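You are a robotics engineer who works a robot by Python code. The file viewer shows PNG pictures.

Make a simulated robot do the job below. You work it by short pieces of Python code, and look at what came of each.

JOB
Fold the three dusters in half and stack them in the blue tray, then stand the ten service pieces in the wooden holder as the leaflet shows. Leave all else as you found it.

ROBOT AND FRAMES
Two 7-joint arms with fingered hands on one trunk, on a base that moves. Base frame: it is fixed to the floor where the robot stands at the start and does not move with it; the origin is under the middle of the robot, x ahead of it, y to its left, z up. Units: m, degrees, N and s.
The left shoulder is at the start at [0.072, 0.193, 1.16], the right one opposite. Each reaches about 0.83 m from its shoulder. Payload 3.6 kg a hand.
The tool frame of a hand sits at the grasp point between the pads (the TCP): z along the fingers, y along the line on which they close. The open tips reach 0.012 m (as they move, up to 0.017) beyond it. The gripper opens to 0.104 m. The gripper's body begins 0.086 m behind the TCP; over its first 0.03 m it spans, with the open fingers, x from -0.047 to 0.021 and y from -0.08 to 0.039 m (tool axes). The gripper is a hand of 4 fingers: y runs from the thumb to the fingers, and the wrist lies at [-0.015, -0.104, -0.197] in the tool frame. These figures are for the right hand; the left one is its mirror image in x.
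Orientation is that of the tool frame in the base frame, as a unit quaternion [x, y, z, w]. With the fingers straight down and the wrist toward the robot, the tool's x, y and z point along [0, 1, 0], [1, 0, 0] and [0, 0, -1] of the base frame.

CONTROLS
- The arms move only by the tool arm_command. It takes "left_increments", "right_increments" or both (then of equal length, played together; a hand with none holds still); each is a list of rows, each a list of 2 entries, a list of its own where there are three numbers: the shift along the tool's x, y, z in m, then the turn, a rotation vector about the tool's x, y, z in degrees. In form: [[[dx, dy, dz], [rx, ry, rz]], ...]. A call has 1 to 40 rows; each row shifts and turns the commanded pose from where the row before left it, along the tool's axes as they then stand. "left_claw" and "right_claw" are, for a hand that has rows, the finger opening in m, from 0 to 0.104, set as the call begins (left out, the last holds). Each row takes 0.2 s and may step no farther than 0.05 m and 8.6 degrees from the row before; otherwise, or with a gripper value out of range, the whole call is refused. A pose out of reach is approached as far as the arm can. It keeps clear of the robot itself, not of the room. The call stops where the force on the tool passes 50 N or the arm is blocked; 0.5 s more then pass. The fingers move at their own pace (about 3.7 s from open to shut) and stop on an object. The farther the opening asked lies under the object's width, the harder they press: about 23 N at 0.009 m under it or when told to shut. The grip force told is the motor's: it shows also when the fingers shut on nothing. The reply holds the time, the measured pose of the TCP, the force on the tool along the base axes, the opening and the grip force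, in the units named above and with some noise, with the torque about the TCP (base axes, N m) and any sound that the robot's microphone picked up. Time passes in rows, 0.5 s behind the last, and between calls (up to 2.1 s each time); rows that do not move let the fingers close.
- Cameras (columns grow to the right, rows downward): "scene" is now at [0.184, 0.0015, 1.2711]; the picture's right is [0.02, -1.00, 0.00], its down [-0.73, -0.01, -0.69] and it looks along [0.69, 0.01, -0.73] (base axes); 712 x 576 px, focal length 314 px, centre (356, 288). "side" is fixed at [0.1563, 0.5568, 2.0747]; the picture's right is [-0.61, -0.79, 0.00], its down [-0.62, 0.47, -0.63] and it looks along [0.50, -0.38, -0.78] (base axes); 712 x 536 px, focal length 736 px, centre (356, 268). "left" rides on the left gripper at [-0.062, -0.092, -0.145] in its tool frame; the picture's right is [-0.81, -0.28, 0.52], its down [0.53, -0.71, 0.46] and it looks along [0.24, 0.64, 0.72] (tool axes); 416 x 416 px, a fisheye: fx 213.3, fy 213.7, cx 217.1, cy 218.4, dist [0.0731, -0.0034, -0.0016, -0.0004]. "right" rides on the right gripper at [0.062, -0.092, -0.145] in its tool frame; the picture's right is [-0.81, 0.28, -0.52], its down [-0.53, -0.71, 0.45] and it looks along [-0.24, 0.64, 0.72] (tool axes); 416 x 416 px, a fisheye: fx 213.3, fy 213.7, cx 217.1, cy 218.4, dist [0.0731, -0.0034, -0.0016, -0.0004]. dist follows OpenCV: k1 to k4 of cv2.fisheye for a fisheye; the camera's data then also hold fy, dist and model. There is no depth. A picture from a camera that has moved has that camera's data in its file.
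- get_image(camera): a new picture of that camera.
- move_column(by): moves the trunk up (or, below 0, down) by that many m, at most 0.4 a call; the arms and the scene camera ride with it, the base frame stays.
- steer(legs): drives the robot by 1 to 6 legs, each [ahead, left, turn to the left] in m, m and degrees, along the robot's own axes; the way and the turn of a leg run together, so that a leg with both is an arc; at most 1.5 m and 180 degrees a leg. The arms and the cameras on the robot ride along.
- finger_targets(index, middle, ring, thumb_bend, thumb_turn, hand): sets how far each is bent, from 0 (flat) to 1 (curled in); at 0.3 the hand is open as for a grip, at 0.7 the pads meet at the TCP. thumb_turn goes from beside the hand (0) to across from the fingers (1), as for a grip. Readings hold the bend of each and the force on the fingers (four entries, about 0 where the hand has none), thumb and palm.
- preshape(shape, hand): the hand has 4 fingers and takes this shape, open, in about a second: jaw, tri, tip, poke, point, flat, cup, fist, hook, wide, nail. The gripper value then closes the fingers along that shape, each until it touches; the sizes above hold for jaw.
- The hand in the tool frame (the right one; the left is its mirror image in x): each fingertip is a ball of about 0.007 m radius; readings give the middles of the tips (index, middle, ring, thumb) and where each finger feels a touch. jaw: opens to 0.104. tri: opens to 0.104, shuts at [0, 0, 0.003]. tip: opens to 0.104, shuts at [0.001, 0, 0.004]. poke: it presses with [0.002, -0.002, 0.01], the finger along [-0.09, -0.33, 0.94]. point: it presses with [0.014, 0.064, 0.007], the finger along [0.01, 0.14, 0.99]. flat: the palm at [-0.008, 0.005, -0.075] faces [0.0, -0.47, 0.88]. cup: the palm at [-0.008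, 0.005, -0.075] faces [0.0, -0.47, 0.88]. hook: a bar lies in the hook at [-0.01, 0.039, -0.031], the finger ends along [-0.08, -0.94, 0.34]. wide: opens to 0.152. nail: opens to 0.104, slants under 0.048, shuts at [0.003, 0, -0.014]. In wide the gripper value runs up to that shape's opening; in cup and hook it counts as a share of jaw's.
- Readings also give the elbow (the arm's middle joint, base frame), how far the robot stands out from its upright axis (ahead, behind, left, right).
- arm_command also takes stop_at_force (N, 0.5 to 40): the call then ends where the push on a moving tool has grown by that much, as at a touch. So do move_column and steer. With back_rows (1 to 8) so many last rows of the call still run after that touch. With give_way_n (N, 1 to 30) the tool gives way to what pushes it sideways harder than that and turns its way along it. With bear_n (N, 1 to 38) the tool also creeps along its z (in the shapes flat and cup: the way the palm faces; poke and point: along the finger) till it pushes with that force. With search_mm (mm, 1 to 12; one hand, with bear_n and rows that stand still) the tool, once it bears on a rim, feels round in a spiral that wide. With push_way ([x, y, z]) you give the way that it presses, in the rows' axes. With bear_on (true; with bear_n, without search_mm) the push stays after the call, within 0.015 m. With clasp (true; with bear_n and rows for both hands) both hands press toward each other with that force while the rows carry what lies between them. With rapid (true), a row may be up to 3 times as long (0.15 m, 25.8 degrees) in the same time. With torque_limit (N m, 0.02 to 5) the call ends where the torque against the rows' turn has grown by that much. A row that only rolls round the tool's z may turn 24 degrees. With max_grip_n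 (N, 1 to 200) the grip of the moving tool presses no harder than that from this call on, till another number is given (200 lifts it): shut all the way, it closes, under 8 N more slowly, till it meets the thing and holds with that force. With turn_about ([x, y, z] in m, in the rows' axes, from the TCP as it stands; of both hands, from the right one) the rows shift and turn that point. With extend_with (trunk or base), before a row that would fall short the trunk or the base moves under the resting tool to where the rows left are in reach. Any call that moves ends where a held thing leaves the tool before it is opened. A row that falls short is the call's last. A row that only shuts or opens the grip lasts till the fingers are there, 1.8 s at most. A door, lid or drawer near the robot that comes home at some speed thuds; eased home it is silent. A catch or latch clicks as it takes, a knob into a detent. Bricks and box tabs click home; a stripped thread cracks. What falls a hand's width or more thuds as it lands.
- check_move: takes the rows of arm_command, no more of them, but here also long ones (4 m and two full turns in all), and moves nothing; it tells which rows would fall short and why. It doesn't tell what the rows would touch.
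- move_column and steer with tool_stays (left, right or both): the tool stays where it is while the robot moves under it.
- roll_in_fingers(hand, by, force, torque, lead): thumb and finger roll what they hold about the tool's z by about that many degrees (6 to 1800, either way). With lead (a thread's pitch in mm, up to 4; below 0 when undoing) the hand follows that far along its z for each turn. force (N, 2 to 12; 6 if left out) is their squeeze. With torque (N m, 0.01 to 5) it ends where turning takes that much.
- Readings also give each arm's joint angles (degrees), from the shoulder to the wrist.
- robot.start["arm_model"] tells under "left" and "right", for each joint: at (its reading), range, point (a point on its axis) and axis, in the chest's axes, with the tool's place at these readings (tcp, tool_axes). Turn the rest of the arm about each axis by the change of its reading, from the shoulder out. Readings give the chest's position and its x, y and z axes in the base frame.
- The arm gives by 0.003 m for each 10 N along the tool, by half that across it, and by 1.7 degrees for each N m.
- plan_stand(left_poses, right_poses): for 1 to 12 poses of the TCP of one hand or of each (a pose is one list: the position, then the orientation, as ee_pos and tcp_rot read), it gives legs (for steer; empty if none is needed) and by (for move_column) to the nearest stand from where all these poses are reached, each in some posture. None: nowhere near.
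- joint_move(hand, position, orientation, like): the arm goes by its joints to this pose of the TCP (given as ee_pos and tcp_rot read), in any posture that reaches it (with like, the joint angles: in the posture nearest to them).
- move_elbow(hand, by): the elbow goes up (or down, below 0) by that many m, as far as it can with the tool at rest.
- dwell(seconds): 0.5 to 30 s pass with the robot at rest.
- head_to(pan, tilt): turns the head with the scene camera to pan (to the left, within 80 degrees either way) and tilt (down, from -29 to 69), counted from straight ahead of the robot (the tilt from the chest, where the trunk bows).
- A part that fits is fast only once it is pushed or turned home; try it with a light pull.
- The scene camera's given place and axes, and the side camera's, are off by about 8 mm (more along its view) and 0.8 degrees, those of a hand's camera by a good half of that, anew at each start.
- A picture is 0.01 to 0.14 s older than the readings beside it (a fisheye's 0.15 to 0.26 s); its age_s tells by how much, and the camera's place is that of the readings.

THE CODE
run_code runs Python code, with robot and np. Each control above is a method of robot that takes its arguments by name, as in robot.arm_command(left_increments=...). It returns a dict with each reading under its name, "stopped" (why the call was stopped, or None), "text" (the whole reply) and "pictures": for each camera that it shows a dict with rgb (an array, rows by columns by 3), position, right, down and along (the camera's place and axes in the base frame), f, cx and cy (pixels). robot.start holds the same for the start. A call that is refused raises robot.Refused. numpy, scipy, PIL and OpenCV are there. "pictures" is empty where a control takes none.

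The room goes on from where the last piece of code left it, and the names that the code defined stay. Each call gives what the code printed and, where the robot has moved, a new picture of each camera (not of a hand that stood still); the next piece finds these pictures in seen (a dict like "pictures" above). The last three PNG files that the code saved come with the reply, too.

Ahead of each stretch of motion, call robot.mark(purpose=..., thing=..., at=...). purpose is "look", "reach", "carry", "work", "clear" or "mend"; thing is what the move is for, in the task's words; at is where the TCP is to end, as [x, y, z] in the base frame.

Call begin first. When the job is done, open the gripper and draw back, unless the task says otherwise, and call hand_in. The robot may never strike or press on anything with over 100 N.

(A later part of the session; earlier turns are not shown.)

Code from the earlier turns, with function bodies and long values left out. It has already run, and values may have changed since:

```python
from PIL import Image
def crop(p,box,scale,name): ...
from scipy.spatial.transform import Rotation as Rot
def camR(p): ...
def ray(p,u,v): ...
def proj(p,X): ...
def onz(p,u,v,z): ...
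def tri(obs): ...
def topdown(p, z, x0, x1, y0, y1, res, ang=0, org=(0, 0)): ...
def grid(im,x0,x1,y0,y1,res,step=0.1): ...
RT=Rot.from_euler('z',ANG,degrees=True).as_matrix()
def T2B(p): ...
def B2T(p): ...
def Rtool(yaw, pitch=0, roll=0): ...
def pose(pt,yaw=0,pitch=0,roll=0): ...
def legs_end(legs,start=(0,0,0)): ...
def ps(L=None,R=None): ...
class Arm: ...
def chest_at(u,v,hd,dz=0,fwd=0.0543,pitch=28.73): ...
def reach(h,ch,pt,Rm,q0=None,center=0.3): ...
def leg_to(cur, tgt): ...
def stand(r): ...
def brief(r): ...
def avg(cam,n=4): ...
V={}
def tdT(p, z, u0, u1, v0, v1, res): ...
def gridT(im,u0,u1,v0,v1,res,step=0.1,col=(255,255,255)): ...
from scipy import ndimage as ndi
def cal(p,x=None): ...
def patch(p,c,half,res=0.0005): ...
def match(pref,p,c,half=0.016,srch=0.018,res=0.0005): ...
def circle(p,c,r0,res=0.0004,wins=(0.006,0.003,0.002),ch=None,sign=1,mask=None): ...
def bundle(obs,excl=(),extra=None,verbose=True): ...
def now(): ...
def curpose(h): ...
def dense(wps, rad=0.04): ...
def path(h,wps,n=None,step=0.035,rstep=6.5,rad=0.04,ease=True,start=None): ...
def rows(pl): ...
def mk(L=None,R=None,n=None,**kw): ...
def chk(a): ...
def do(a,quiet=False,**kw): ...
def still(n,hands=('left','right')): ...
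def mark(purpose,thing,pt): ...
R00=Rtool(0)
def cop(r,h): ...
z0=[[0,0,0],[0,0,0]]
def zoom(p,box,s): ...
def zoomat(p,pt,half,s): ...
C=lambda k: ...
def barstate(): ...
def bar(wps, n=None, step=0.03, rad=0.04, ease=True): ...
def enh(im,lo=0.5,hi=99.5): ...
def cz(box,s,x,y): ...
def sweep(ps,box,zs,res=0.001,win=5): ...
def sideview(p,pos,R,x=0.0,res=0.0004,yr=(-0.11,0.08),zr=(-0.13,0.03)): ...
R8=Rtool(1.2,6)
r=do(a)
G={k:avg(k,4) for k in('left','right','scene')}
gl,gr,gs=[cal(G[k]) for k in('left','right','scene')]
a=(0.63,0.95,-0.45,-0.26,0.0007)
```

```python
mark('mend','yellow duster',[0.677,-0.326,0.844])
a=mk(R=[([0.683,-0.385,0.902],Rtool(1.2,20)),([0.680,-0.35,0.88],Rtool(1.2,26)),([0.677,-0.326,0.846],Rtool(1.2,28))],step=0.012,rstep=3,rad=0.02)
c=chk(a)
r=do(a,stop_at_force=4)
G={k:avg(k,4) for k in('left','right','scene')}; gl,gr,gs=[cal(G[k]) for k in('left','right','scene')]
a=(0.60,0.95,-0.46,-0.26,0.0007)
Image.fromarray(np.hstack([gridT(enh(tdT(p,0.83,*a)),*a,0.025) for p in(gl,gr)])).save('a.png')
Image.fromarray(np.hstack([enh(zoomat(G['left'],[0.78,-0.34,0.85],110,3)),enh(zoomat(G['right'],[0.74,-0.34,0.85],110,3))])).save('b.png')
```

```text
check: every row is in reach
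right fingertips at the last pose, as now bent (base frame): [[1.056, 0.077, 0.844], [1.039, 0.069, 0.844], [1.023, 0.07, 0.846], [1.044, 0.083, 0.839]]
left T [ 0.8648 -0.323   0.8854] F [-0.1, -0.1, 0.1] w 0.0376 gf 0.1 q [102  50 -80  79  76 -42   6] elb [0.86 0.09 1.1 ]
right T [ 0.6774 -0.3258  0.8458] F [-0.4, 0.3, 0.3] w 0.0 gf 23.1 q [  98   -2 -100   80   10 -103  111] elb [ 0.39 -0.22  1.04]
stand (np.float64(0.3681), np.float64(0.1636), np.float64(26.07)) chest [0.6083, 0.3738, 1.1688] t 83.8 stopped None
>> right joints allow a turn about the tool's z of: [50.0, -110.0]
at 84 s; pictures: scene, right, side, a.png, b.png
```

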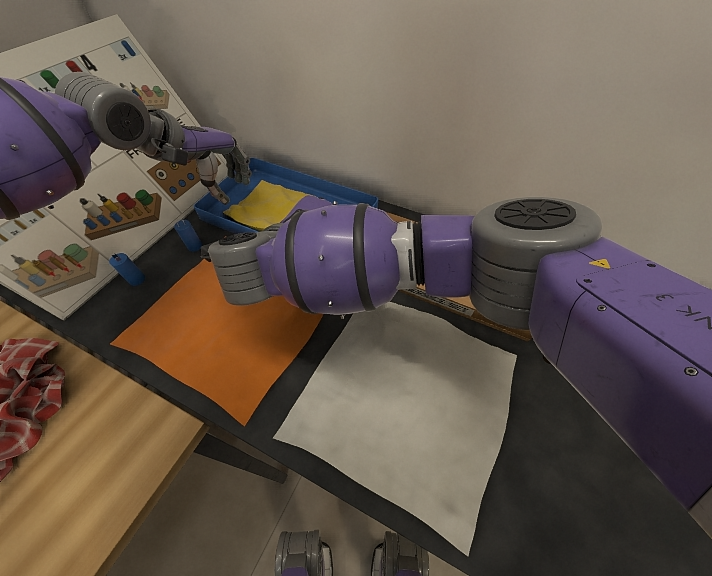

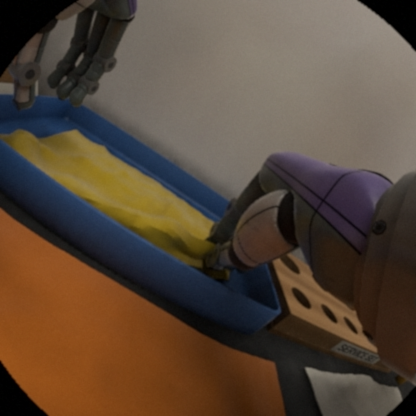

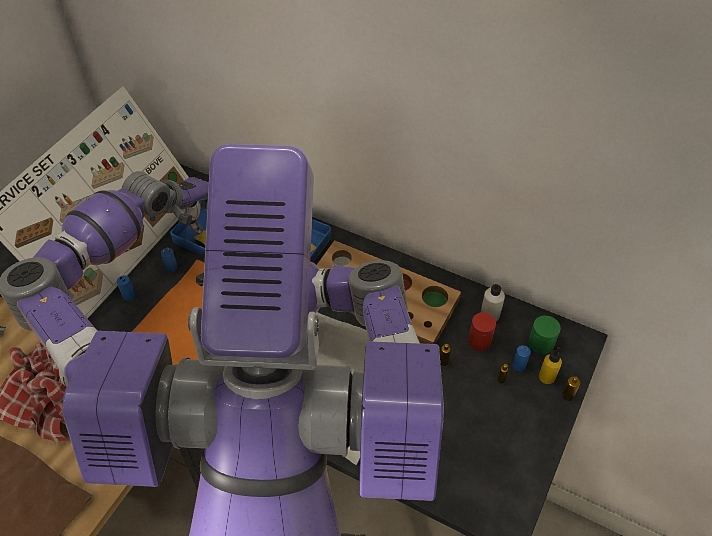

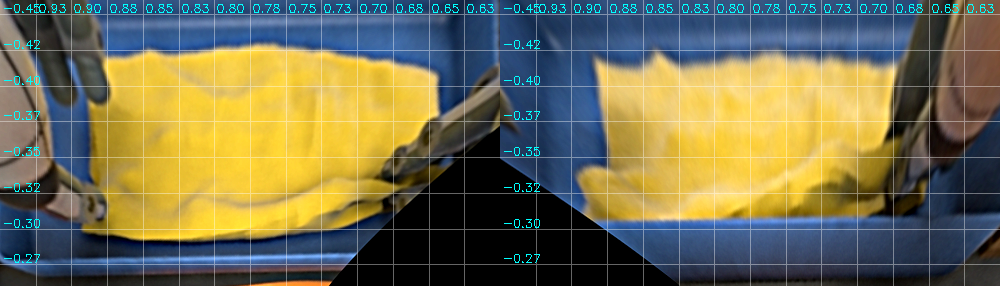

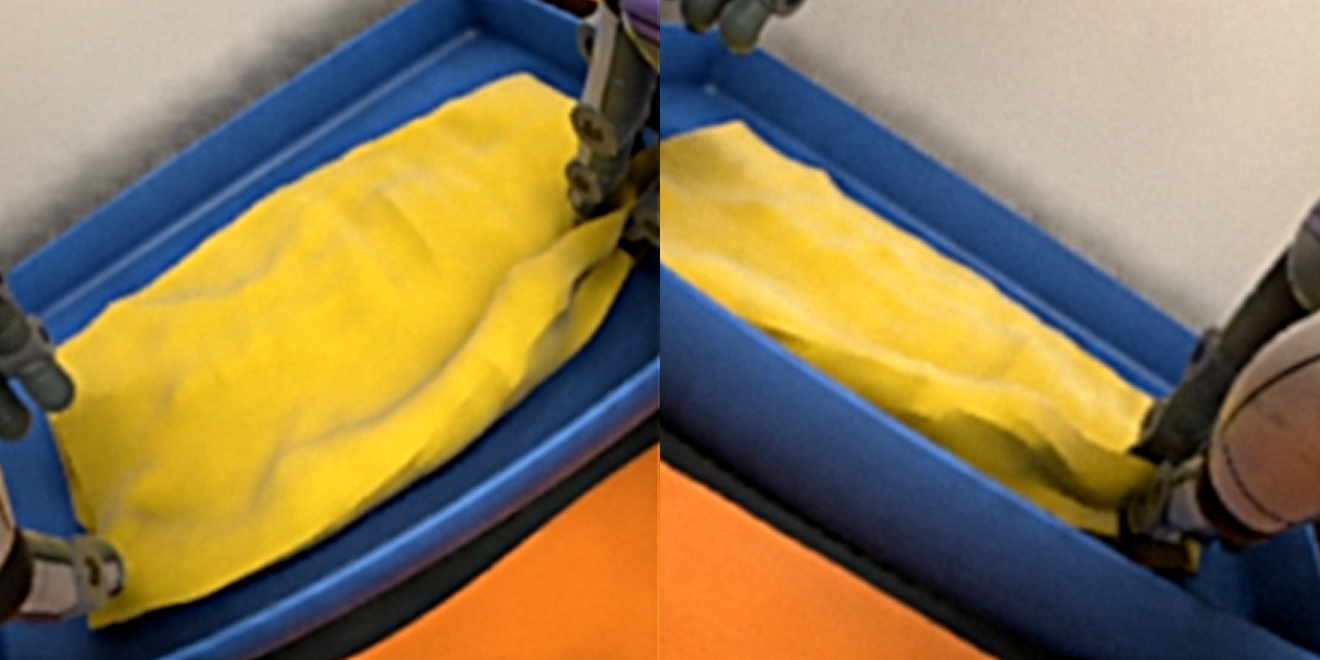

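```python
r=do(mk(R=[([0.677,-0.315,0.849],Rtool(1.2,23))],n=3,ease=False),stop_at_force=3)
mark('clear','yellow duster',[0.677,-0.27,0.93])
a=mk(R=[([0.677,-0.316,0.856],Rtool(1.2,23))],n=4,ease=False)
r=do(a,right_claw=0.02)
a=mk(L=[([0.85,-0.29,0.94],Rtool(0,5))],R=[([0.677,-0.30,0.878],Rtool(1.2,20)),([0.665,-0.265,0.94],Rtool(0,5))],n=7,rad=0.02)
r=do(a)
G={k:avg(k,6) for k in('left','right','scene')}; gl,gr,gs=[cal(G[k]) for k in('left','right','scene')]
a=(0.60,0.95,-0.46,-0.26,0.0007)
Image.fromarray(np.hstack([gridT(enh(tdT(p,0.83,*a)),*a,0.025) for p in(gl,gr)])).save('a.png')
Image.fromarray(enh(zoom(G['scene'],(200,170,380,275),7))).save('b.png')
```

```text
left T [ 0.8649 -0.3229  0.8853] F [-0.2, 0.1, -0.1] w 0.0376 gf 0.1 q [102  50 -80  79  76 -42   6] elb [0.86 0.09 1.1 ]
right T [ 0.6771 -0.3146  0.8489] F [-0.2, 0.1, 0.1] w 0.0 gf 23.2 q [  95   -1  -94   82   10 -104  106] elb [ 0.38 -0.22  1.03]
stand (np.float64(0.3681), np.float64(0.1636), np.float64(26.07)) chest [0.6083, 0.3739, 1.1691] t 84.8 stopped None
>> right joints allow a turn about the tool's z of: [60.0, -100.0]
left T [ 0.8649 -0.3229  0.8852] F [-0.1, 0.1, -0.1] w 0.0376 gf 0.1 q [102  50 -80  79  76 -42   6] elb [0.86 0.09 1.1 ]
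right T [ 0.6773 -0.3163  0.8561] F [-0.4, -0.3, 0.6] w 0.0192 gf 0.1 q [  96   -1  -94   82   11 -104  106] elb [ 0.38 -0.22  1.04]
stand (np.float64(0.3681), np.float64(0.1636), np.float64(26.07)) chest [0.6083, 0.3738, 1.1691] t 86.1 stopped None
>> right_touch: [-, -, -, [-0.0007, -0.0364, -0.0139]]
>> right joints allow a turn about the tool's z of: [60.0, -110.0]
left T [ 0.8495 -0.29    0.9398] F [-0.1, 0.2, 0.1] w 0.0376 gf 0.1 q [108  57 -80  91  77 -49  11] elb [0.88 0.12 1.13]
right T [ 0.6647 -0.2643  0.9397] F [-0.5, 0.1, 0.0] w 0.0193 gf 0.0 q [ 105    1  -82   93   36 -114  104] elb [ 0.38 -0.24  1.09]
stand (np.float64(0.3681), np.float64(0.1636), np.float64(26.07)) chest [0.6084, 0.3739, 1.1688] t 88.0 stopped None
>> left joints allow a turn about the tool's z of: [80.0, -60.0]
>> right joints allow a turn about the tool's z of: [50.0, -190.0]
at 88 s; pictures: scene, right, left, side, a.png, b.png
```

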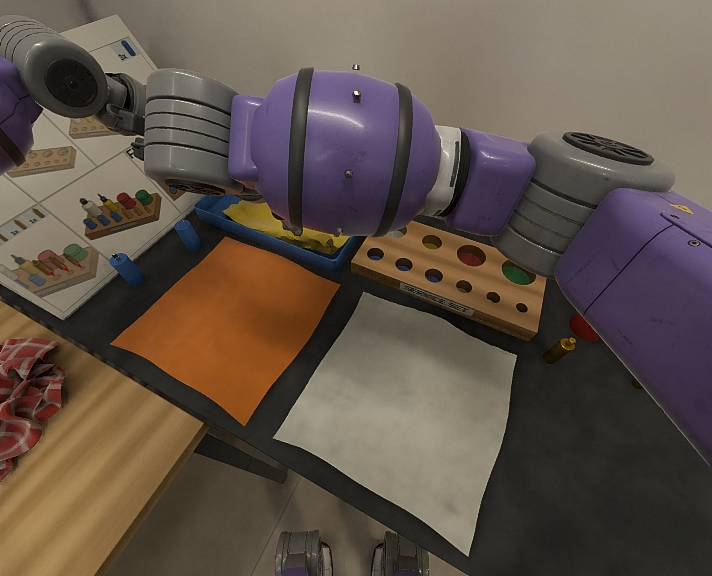

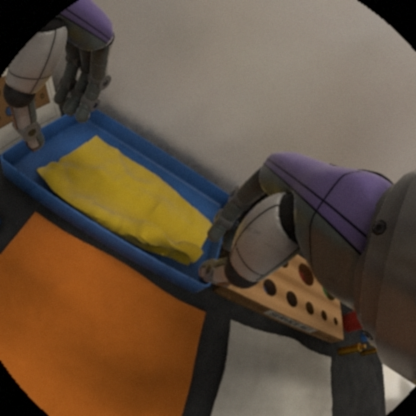

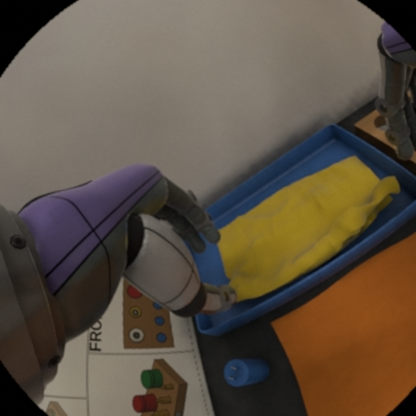

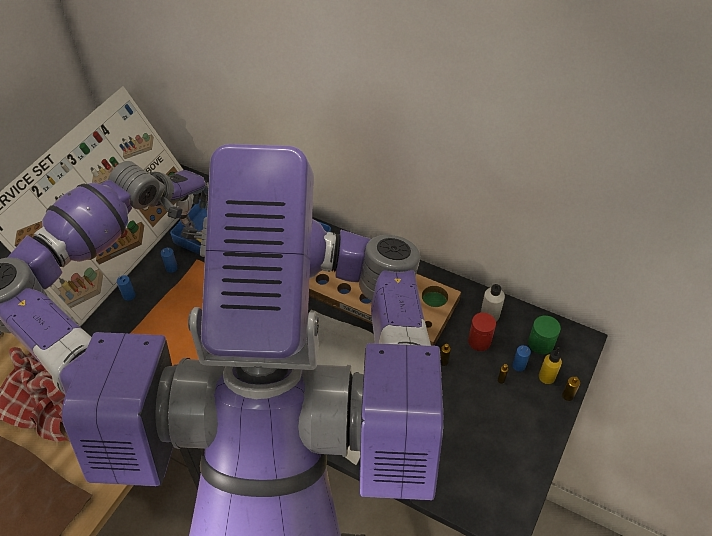

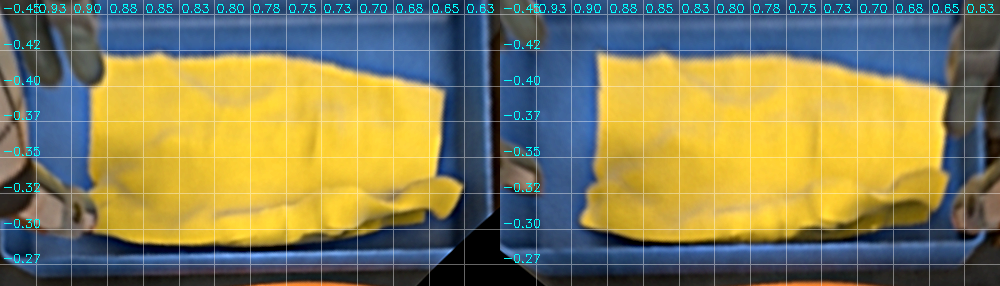

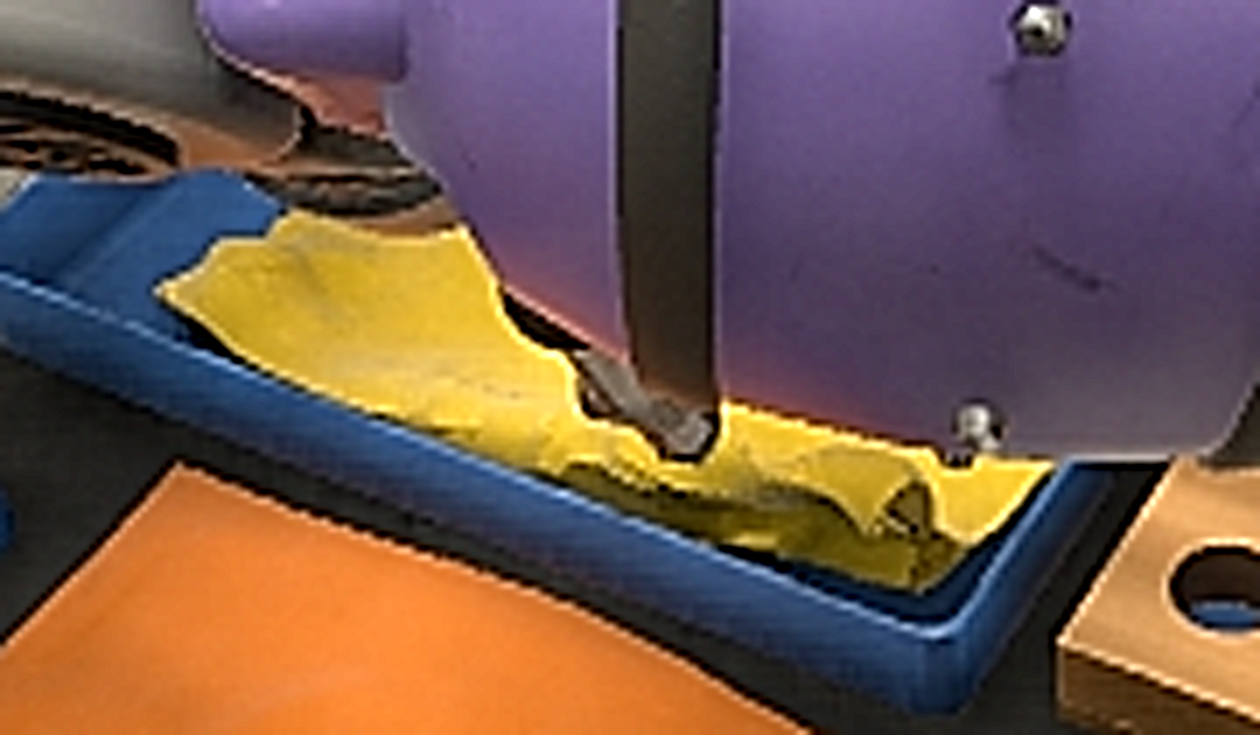

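```python
a=(0.57,0.98,-0.29,0.03,0.0006)
Image.fromarray(np.hstack([gridT(tdT(p,0.822,*a),*a,0.025) for p in(gs,C('s0_side'))])).save('a.png')
def edges(p,box,col,z=0.8225):
    u0,u1,v0,v1=box; res=0.001; im=tdT(p,z,u0,u1,v0,v1,res).astype(float)
    m=col(im); m=ndi.binary_opening(m,iterations=2); lab,n=ndi.label(m); m=lab==lab[m.shape[0]//2,m.shape[1]//2]; m=ndi.binary_fill_holes(m)
    return m
m=edges(gs,(0.58,0.88,-0.28,0.01),lambda im:(im[...,0]>1.5*im[...,2])&(im[...,0]>70)&(im[...,0]>1.35*im[...,1]))
for u in (0.845,0.82,0.78,0.73,0.68,0.635,0.61):
    i=np.where(m[:,int(round((0.88-u)/0.001))])[0]; print(u,-0.28+i[0]*0.001,-0.28+i[-1]*0.001,'mid',round(-0.28+(i[0]+i[-1])*0.0005,4))
for v in(-0.2,-0.13,-0.06):
    j=np.where(m[int((v+0.28)/0.001)])[0]; print(v,0.88-j[0]*0.001,0.88-j[-1]*0.001)
crop(V['s0_side'],(105,235,195,315),9,'b.png'); crop(V['s3_scene'],(100,210,215,295),8,'c.png')
```

```text
0.845 -0.256 -0.006000000000000005 mid -0.131
0.82 -0.257 -0.01100000000000001 mid -0.134
0.78 -0.26 -0.013000000000000012 mid -0.1365
0.73 -0.264 -0.01100000000000001 mid -0.1375
0.68 -0.259 -0.01200000000000001 mid -0.1355
0.635 -0.256 -0.008000000000000007 mid -0.132
0.61 -0.256 -0.0050000000000000044 mid -0.1305
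-0.2 0.85 0.603
-0.13 0.854 0.6
-0.06 0.853 0.607
at 88 s; pictures: a.png, b.png, c.png
```

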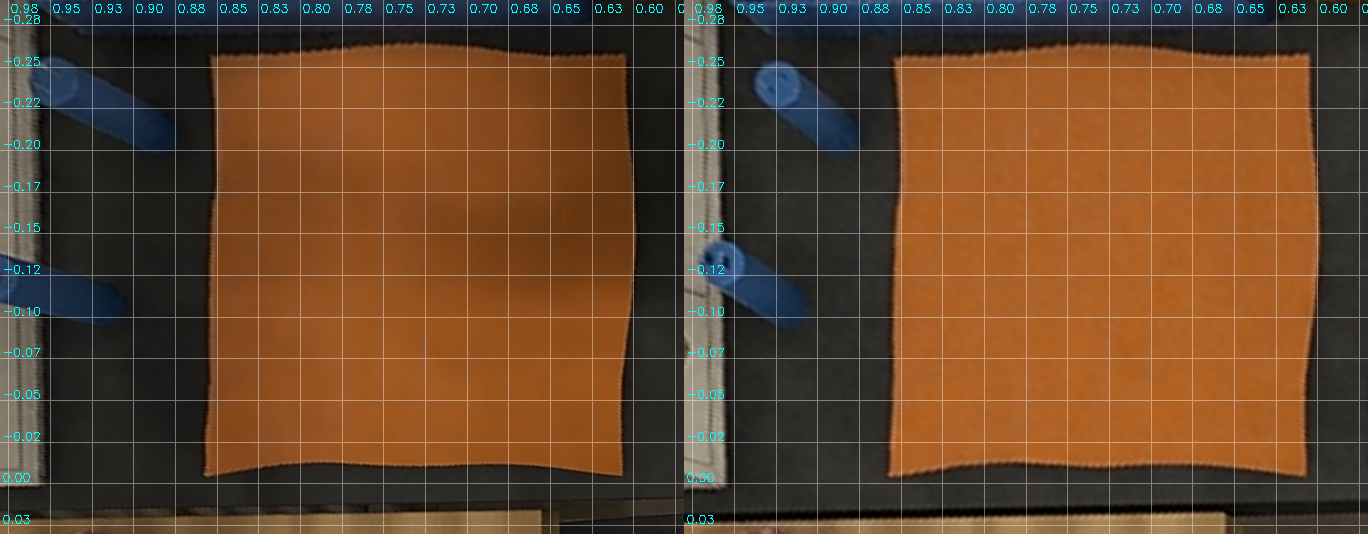

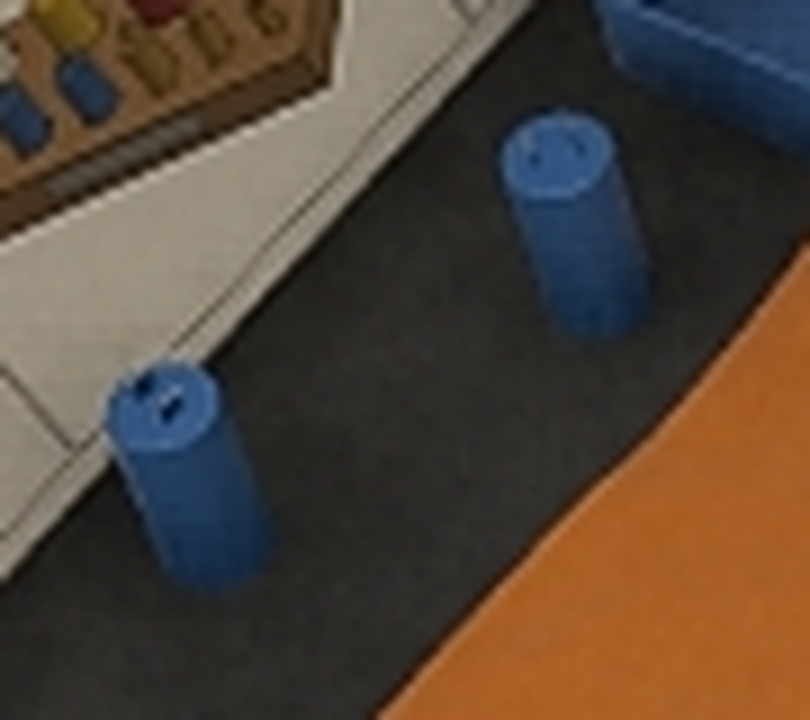

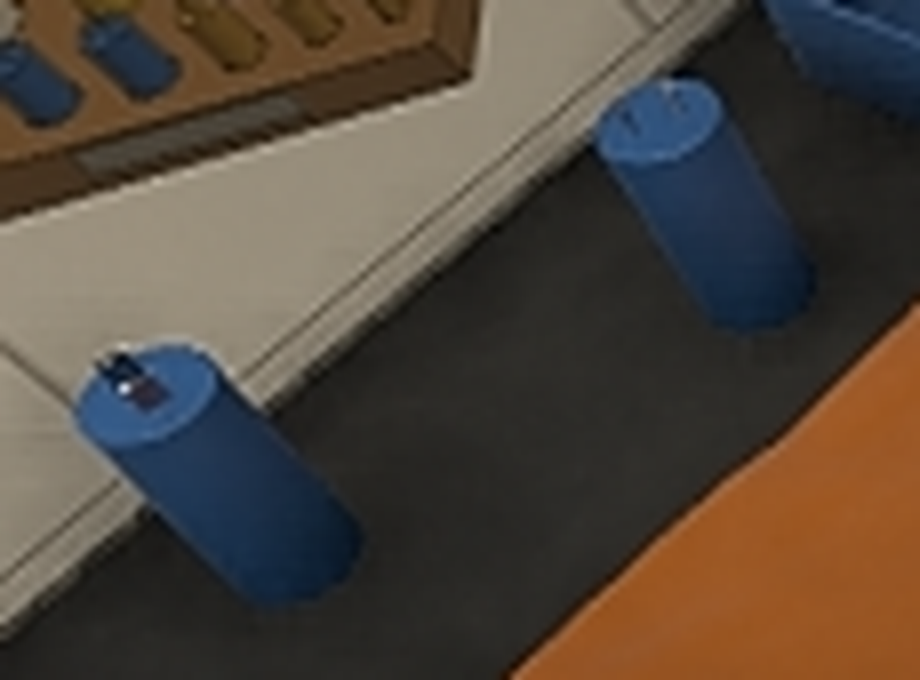

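```python
def tilt(R,d): return R@Rot.from_euler('x',d,degrees=True).as_matrix()
a=mk(L=[([0.816,-0.145,0.915],R00),([0.817,-0.133,0.845],tilt(R00,-0.5))],R=[([0.637,-0.145,0.91],R00),([0.637,-0.133,0.845],tilt(R00,-0.3))],n=13)
c=chk(a)
if 'every row is in reach' in c['text']:
    mark('reach','orange duster',[0.817,-0.133,0.832])
    r=do(a,left_claw=0.085,right_claw=0.085)
    if r['stopped'] is None:
        mark('work','orange duster',[0.817,-0.133,0.832])
        a=mk(L=[([0.817,-0.133,0.836],tilt(R00,-0.5))],R=[([0.637,-0.133,0.836],tilt(R00,-0.3))],n=2)
        for k in a: a[k]+=[z0]*5
        r=do(a,bear_n=6)
        for h in('left','right'): print(cop(r,h), Rot.from_matrix(R00.T@curpose(h)[1]).as_rotvec(degrees=True),r[h+'_fingertips'])
```

```text
check: every row is in reach
left fingertips at the last pose, as now bent (base frame): [[1.104, 0.287, 0.842], [1.12, 0.294, 0.842], [1.135, 0.299, 0.846], [1.088, 0.34, 0.843]]
right fingertips at the last pose, as now bent (base frame): [[0.947, 0.229, 0.841], [0.932, 0.222, 0.841], [0.916, 0.214, 0.845], [0.928, 0.259, 0.842]]
left T [ 0.8171 -0.1327  0.8459] F [-0.4, -0.1, -0.3] w 0.0862 gf 0.0 q [ 94  79 -86 119  62 -40  24] elb [0.88 0.25 1.12]
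right T [ 0.6385 -0.1337  0.8453] F [-0.3, 0.3, -0.1] w 0.087 gf 0.1 q [ 101   -6  -98  103   44 -114  132] elb [ 0.41 -0.22  1.06]
stand (np.float64(0.3681), np.float64(0.1636), np.float64(26.07)) chest [0.6083, 0.3738, 1.1689] t 91.0 stopped None
>> left joints allow a turn about the tool's z of: [190.0, -140.0]
>> right joints allow a turn about the tool's z of: [40.0, -110.0]
left T [ 0.8175 -0.1331  0.832 ] F [0.3, 1.0, 4.5] w 0.0823 gf 0.1 q [ 92  78 -86 118  58 -37  26] elb [0.88 0.24 1.12]
right T [ 0.6365 -0.1334  0.8317] F [-0.2, -0.8, 5.7] w 0.0852 gf 0.1 q [ 100   -5 -100  103   42 -113  132] elb [ 0.4  -0.22  1.06]
stand (np.float64(0.3681), np.float64(0.1636), np.float64(26.07)) chest [0.6079, 0.3741, 1.1689] t 92.9 stopped None
>> left_mean force: [0.07, 1.2, 5.87]
>> right_mean force: [-0.01, -0.47, 5.36]
>> left joints allow a turn about the tool's z of: [190.0, -140.0]
>> right joints allow a turn about the tool's z of: [50.0, -120.0]
(array([ 0.7 , -0.72, -4.51]), array([ 0.029,  0.035, -0.059]), 'cop y', np.float64(-0.0064), 'cop x', np.float64(0.0079)) [-0.9914  0.2622 -0.2891] [[-0.0065, 0.049, 0.004], [0.0119, 0.049, 0.0038], [0.0269, 0.0501, 0.0001], [0.0, -0.0511, 0.0032]]
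(array([-0.47,  0.72, -5.69]), array([-0.016,  0.037, -0.01 ]), 'cop y', np.float64(0.0028), 'cop x', np.float64(0.0065)) [-0.6541  0.332  -0.1534] [[0.0063, 0.0494, 0.0037], [-0.0108, 0.0493, 0.0041], [-0.0286, 0.0495, 0.0], [-0.0003, -0.051, 0.0031]]
at 93 s; pictures: scene, right, left, side
```

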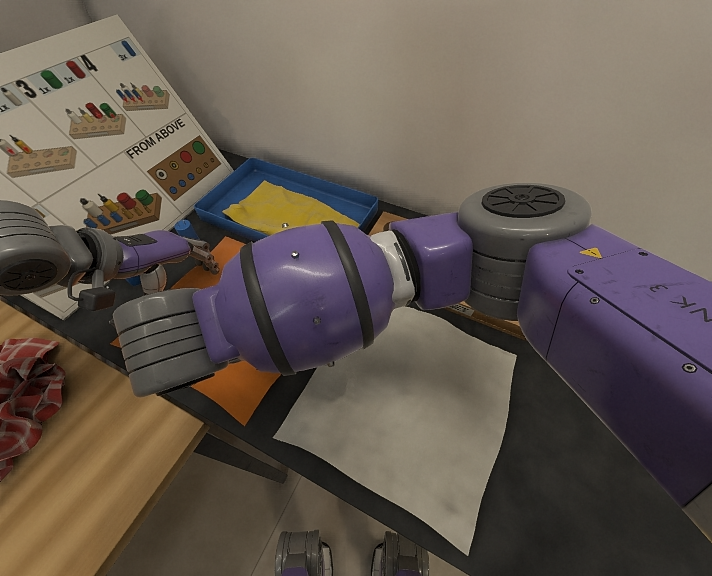

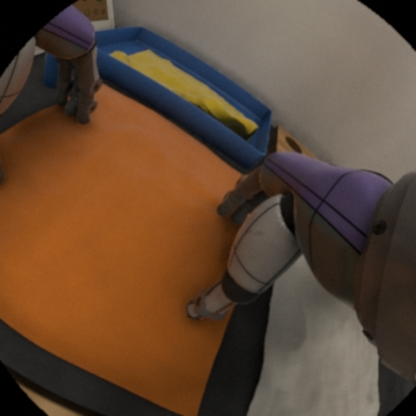

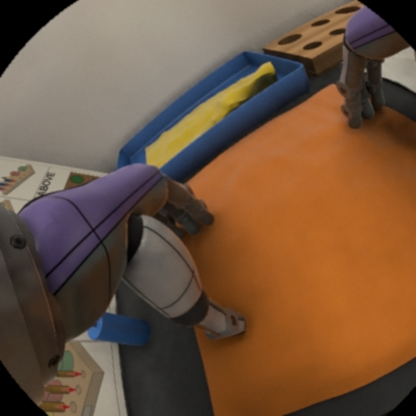

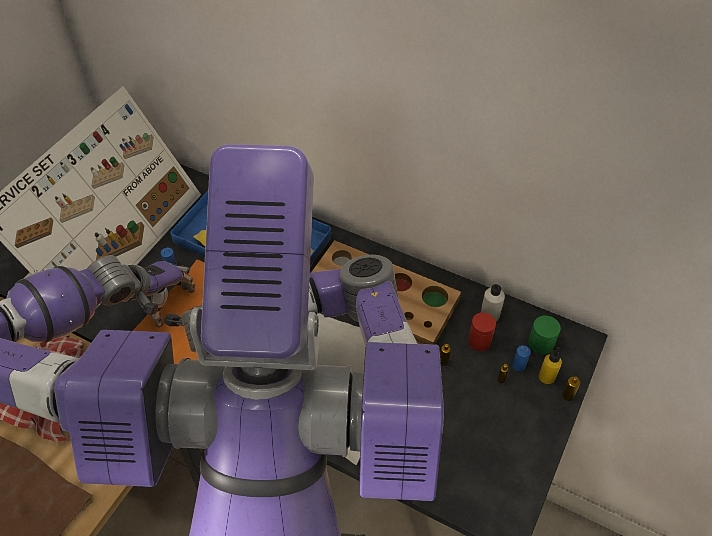

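```python
r=do(still(8),bear_n=6,left_claw=0.04,right_claw=0.04)
for h in('left','right'): print(cop(r,h),r[h+'_fingertips'])
G1={k:avg(k,2) for k in('left','right')}
a=(0.57,0.90,-0.29,0.03,0.0007)
Image.fromarray(np.hstack([gridT(tdT(cal(G1[k]),0.822,*a),*a,0.05) for k in('left','right')])).save('b.png')
```

```text
left T [ 0.8165 -0.1353  0.8328] F [1.4, -3.0, 5.6] w 0.01 gf 0.5 q [ 92  78 -86 118  58 -37  25] elb [0.88 0.24 1.12]
right T [ 0.6364 -0.1343  0.8317] F [-0.4, -2.6, 6.1] w 0.0201 gf 0.8 q [ 100   -5 -100  103   42 -113  132] elb [ 0.4  -0.22  1.05]
stand (np.float64(0.3681), np.float64(0.1636), np.float64(26.07)) chest [0.6078, 0.3735, 1.1689] t 97.0 stopped None
>> left_mean force: [1.22, -2.89, 6.87]
>> right_mean force: [-0.32, -2.77, 6.5]
>> left joints allow a turn about the tool's z of: [190.0, -140.0]
>> right joints allow a turn about the tool's z of: [50.0, -120.0]
(array([ 0.11,  3.42, -5.53]), array([-0.094,  0.09 ,  0.001]), 'cop y', np.float64(0.017), 'cop x', np.float64(0.0162)) [[-0.0062, 0.007, 0.0041], [0.0109, 0.0078, 0.0038], [0.0275, 0.0011, 0.0019], [-0.0012, -0.0181, 0.003]]
(array([-1.37,  2.31, -6.08]), array([-0.044,  0.025,  0.01 ]), 'cop y', np.float64(0.0072), 'cop x', np.float64(0.004)) [[0.0056, 0.0112, 0.0037], [-0.0104, 0.0191, 0.0027], [-0.0273, 0.0108, 0.0001], [0.0009, -0.0129, 0.0023]]
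at 97 s; pictures: scene, right, left, side, b.png
```

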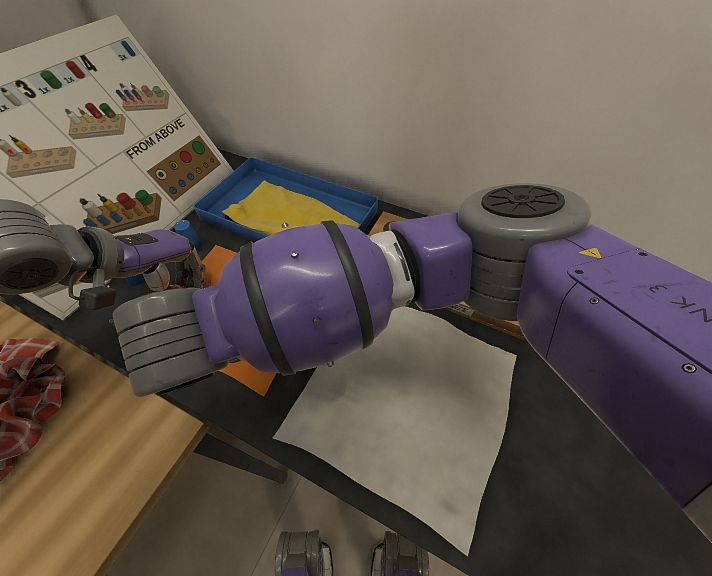

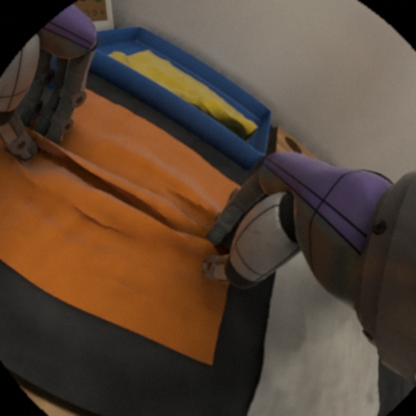

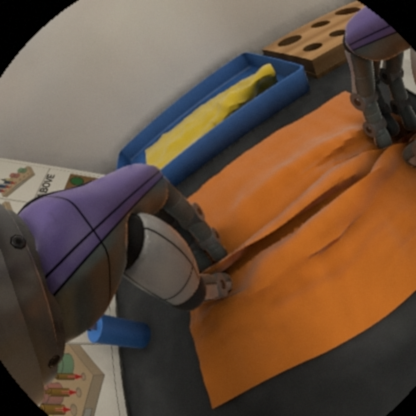

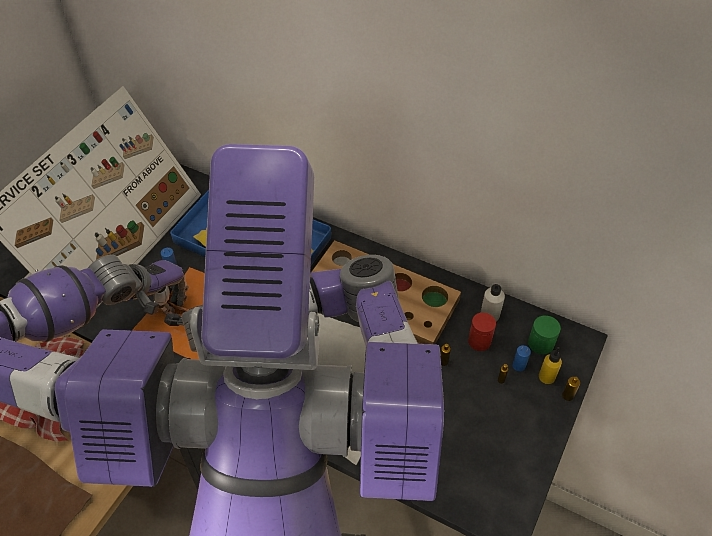

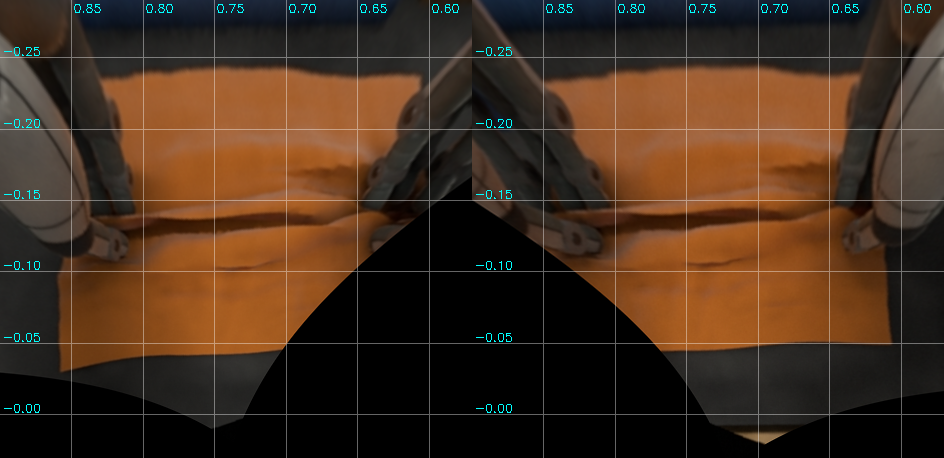

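```python
r=do(still(6),bear_n=4,left_claw=0.0,right_claw=0.0)
for h in('left','right'): print(cop(r,h),r[h+'_fingertips'])
G1={k:avg(k,2) for k in('left','right')}
mark('work','orange duster',[0.816,-0.135,0.96])
r=do(mk(L=[([0.816,-0.135,0.875],R00)],R=[([0.6375,-0.135,0.875],R00)],n=6))
for h in('left','right'): print(r[h+'_fingertips'])
G={k:avg(k,2) for k in('left','right')}
a=(0.57,0.90,-0.29,0.03,0.0007)
Image.fromarray(np.vstack([np.hstack([gridT(tdT(cal(g[k]),0.822,*a),*a,0.05) for k in('left','right')]) for g in(G1,G)])).save('b.png')
```

```text
left T [ 0.8163 -0.1334  0.8333] F [-1.0, 0.2, 5.0] w 0.0 gf 23.0 q [ 92  78 -86 118  59 -38  25] elb [0.88 0.24 1.12]
right T [ 0.6363 -0.1326  0.8319] F [0.7, 0.2, 4.1] w 0.0053 gf 22.6 q [ 100   -5 -100  103   42 -113  132] elb [ 0.4  -0.22  1.05]
stand (np.float64(0.3681), np.float64(0.1637), np.float64(26.08)) chest [0.6079, 0.3742, 1.1689] t 98.9 stopped None
>> left_mean force: [-0.14, -0.56, 4.82]
>> right_mean force: [0.09, -0.41, 3.75]
>> left joints allow a turn about the tool's z of: [190.0, -140.0]
>> right joints allow a turn about the tool's z of: [50.0, -110.0]
(array([-0.83, -0.51, -5.01]), array([-0.046, -0.02 , -0.02 ]), 'cop y', np.float64(0.0091), 'cop x', np.float64(-0.0039)) [[-0.0065, 0.003, 0.0039], [0.0124, -0.002, 0.0029], [0.0271, -0.0006, 0.0011], [-0.0012, -0.0116, 0.0026]]
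(array([ 0.75,  0.15, -4.09]), array([-0.041,  0.07 , -0.019]), 'cop y', np.float64(0.01), 'cop x', np.float64(0.017)) [[0.0099, 0.0056, 0.0047], [-0.0105, 0.0099, 0.0032], [-0.0281, 0.0049, 0.0013], [0.0004, -0.0058, 0.0014]]
left T [ 0.8162 -0.1347  0.8727] F [-0.6, -0.1, -0.2] w 0.0 gf 23.1 q [ 96  80 -83 120  66 -44  21] elb [0.88 0.25 1.13]
right T [ 0.6377 -0.1349  0.8734] F [-0.1, 0.2, -0.2] w 0.0025 gf 23.2 q [ 106   -5  -96  105   50 -115  132] elb [ 0.41 -0.23  1.09]
stand (np.float64(0.3681), np.float64(0.1636), np.float64(26.07)) chest [0.6084, 0.3739, 1.1689] t 100.9 stopped None
>> left joints allow a turn about the tool's z of: [190.0, -140.0]
>> right joints allow a turn about the tool's z of: [40.0, -110.0]
[[-0.0085, 0.0025, 0.0046], [0.0124, -0.002, 0.0029], [0.0271, -0.0006, 0.0011], [-0.0019, -0.0098, 0.0021]]
[[0.0071, 0.0065, 0.0033], [-0.0115, 0.0085, 0.004], [-0.0285, 0.0022, 0.0013], [-0.0015, -0.0058, 0.0009]]
at 101 s; pictures: scene, right, left, side, b.png
```

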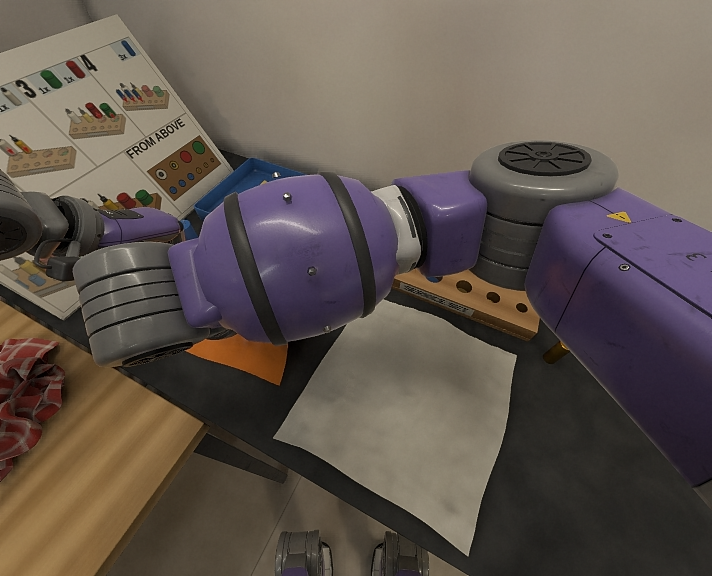

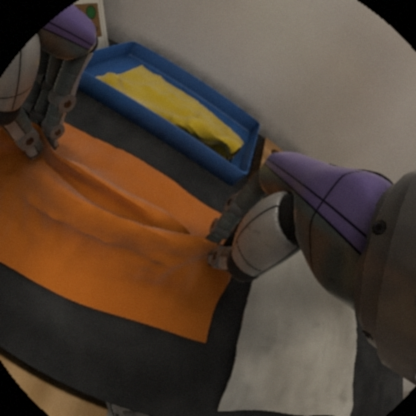

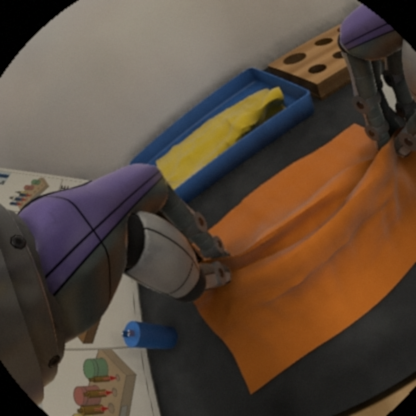

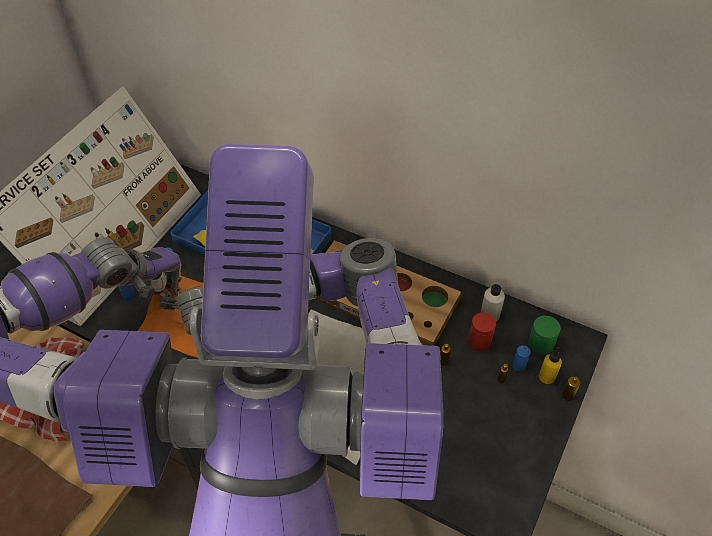

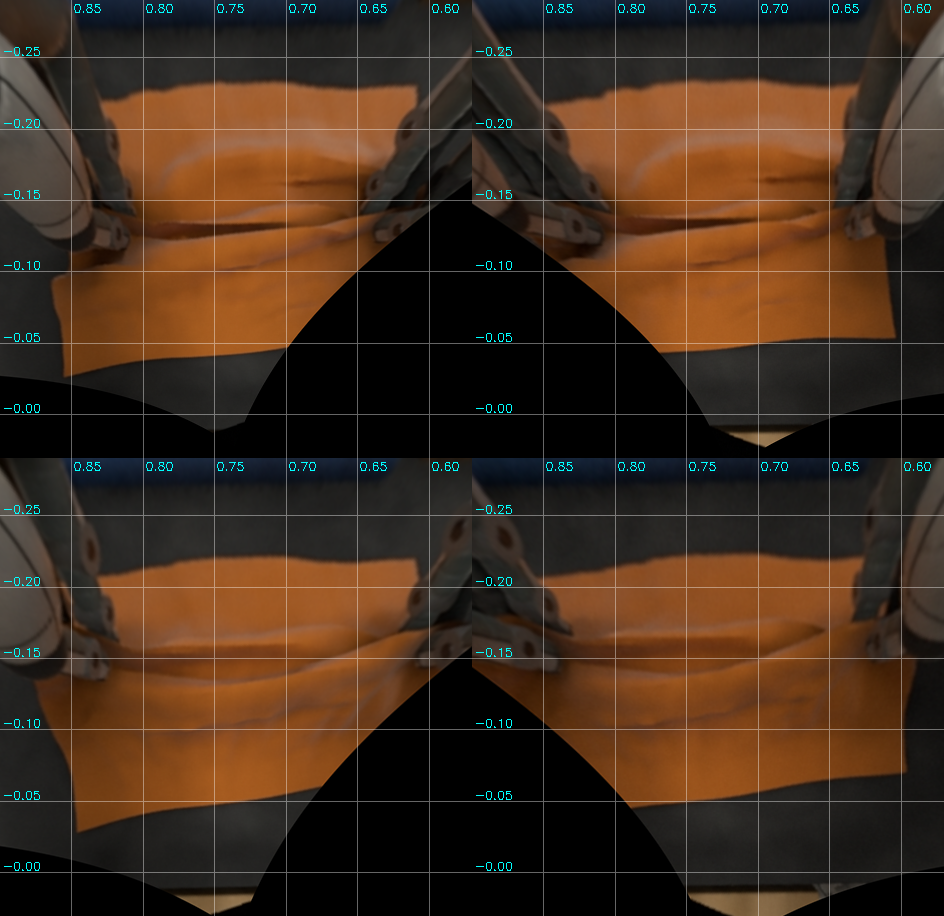

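```python
a=bar([([0.727,-0.137,0.915],0,0.179,0,0),([0.735,-0.185,0.965],0.5,0.179,0,0)],step=0.016)
c=chk(a)
if 'every row is in reach' in c['text']:
    r=do(a)
    for h in('left','right'): print(r[h+'_fingertips'])
    G={k:avg(k,4) for k in('left','right','scene','side')}
    Image.fromarray(np.hstack([enh(zoom(G['left'],(150,80,416,400),2.5)),enh(zoom(G['right'],(0,80,266,400),2.5))])).save('a.png')
```

```text
check: every row is in reach
left fingertips at the last pose, as now bent (base frame): [[1.121, 0.264, 0.961], [1.137, 0.277, 0.962], [1.151, 0.282, 0.964], [1.121, 0.278, 0.962]]
right fingertips at the last pose, as now bent (base frame): [[0.972, 0.194, 0.961], [0.957, 0.184, 0.961], [0.939, 0.184, 0.964], [0.96, 0.201, 0.964]]
left T [ 0.8251 -0.1843  0.9651] F [-0.7, -0.2, -0.2] w 0.0 gf 22.3 q [106  72 -76 114  77 -58  18] elb [0.88 0.21 1.14]
right T [ 0.6461 -0.1862  0.9647] F [0.3, 0.3, -0.4] w 0.0025 gf 23.0 q [ 125   -1  -95  104   66 -107  127] elb [ 0.39 -0.24  1.19]
stand (np.float64(0.3681), np.float64(0.1636), np.float64(26.07)) chest [0.6081, 0.3741, 1.1708] t 103.2 stopped None
>> left joints allow a turn about the tool's z of: [180.0, -70.0]
>> right joints allow a turn about the tool's z of: [70.0, -270.0]
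[[-0.0085, 0.0025, 0.0046], [0.0124, -0.002, 0.0029], [0.0271, -0.0006, 0.0011], [-0.0019, -0.0098, 0.0021]]
[[0.0076, 0.007, 0.0045], [-0.0115, 0.0085, 0.004], [-0.0285, 0.0022, 0.0013], [-0.0015, -0.0058, 0.0009]]
at 104 s; pictures: scene, right, left, side, a.png
```

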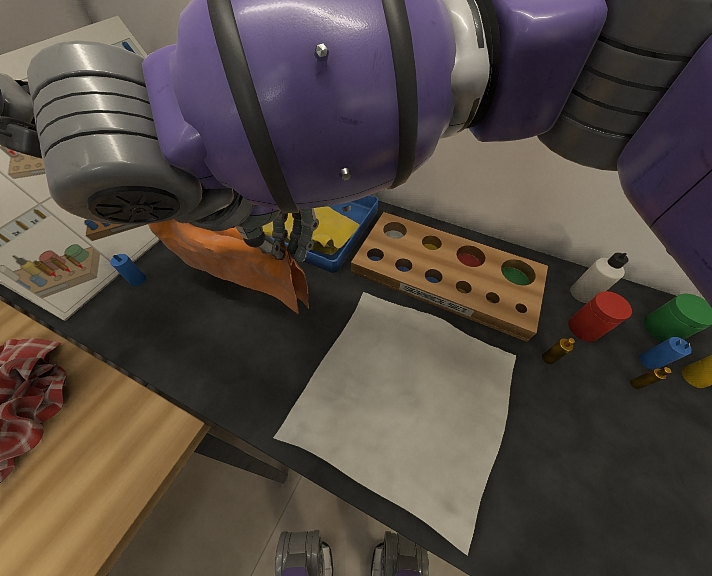

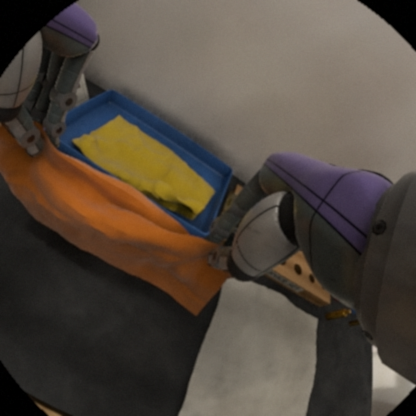

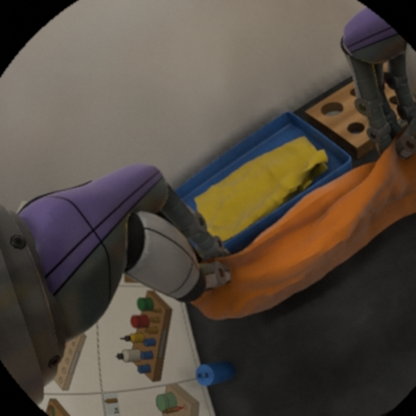

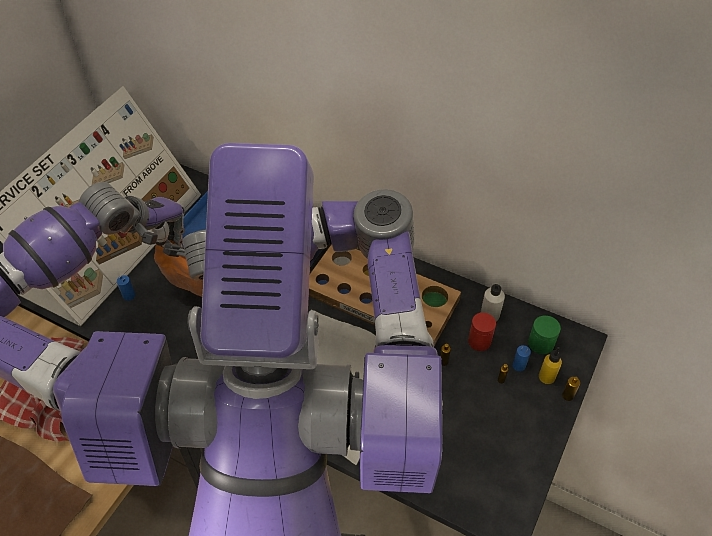

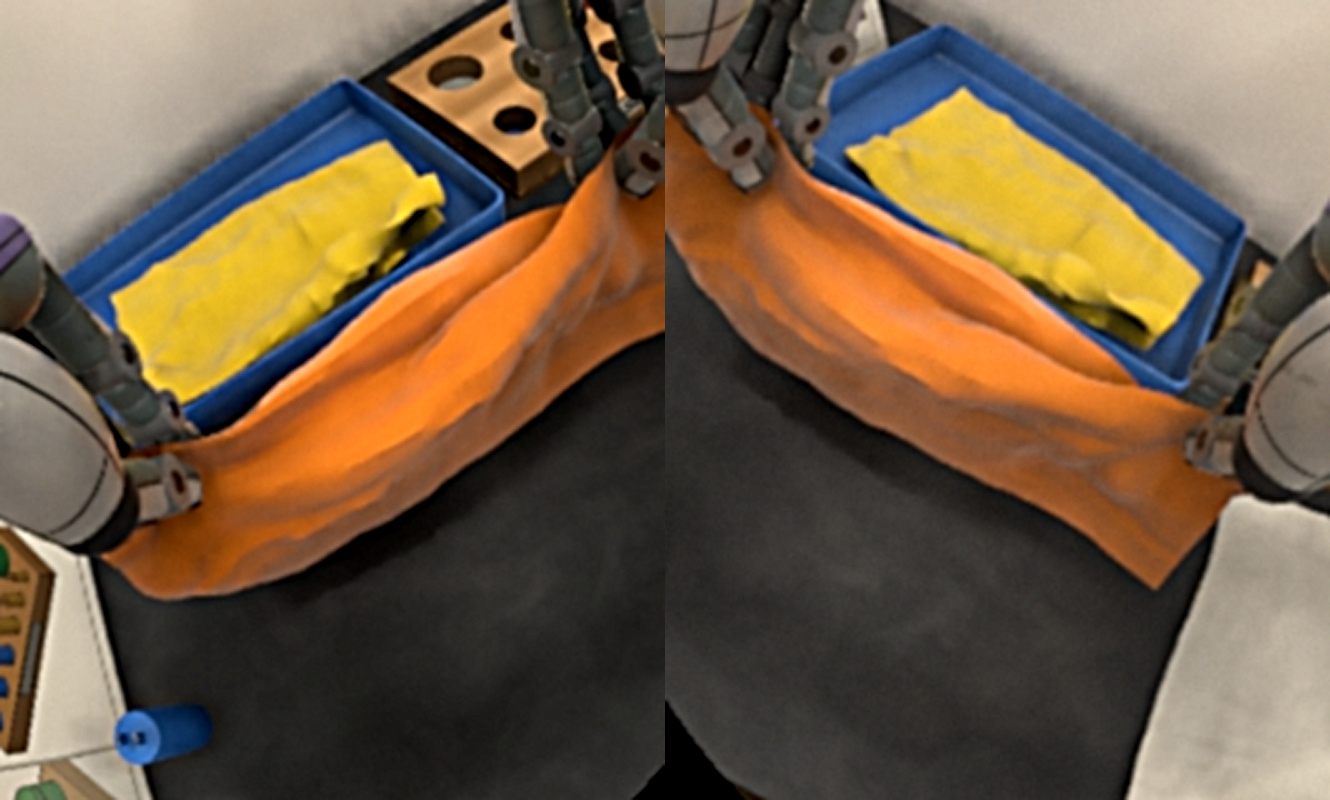

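```python
gl,gr,gs,gd=[cal(G[k]) for k in('left','right','scene','side')]
Image.fromarray(enh(zoom(G['scene'],(140,200,340,325),6.5))).save('a.png')
Image.fromarray(enh(zoom(G['side'],(120,200,220,310),9))).save('b.png')
X,e=tri([(gs,298,313),(gr,197,315)]); Xn=B2T(X); print('near R',Xn,e)
def onu(p,px,py,u):
    o=B2T(p['position']); d=ray(p,px,py)@RT; return o+d*(u-o[0])/d[0]
def onv(p,px,py,v):
    o=B2T(p['position']); d=ray(p,px,py)@RT; return o+d*(v-o[1])/d[1]
for du in(-0.005,0,0.005,0.01): print(onu(gs,308,307,Xn[0]+du))
print(proj(gs,T2B([0.886,-0.211,0.875])),proj(gd,T2B([0.886,-0.211,0.875])))
```

```text
near R [ 0.6099 -0.1518  0.8847] [array([ 0.4, -0.5]), array([-0.5,  0.6])]
[ 0.6049 -0.1674  0.8801]
[ 0.6099 -0.1729  0.8685]
[ 0.6149 -0.1783  0.857 ]
[ 0.6199 -0.1837  0.8454]
[182.5487 225.1227] [167.0029 251.6937]
at 104 s; pictures: a.png, b.png
```

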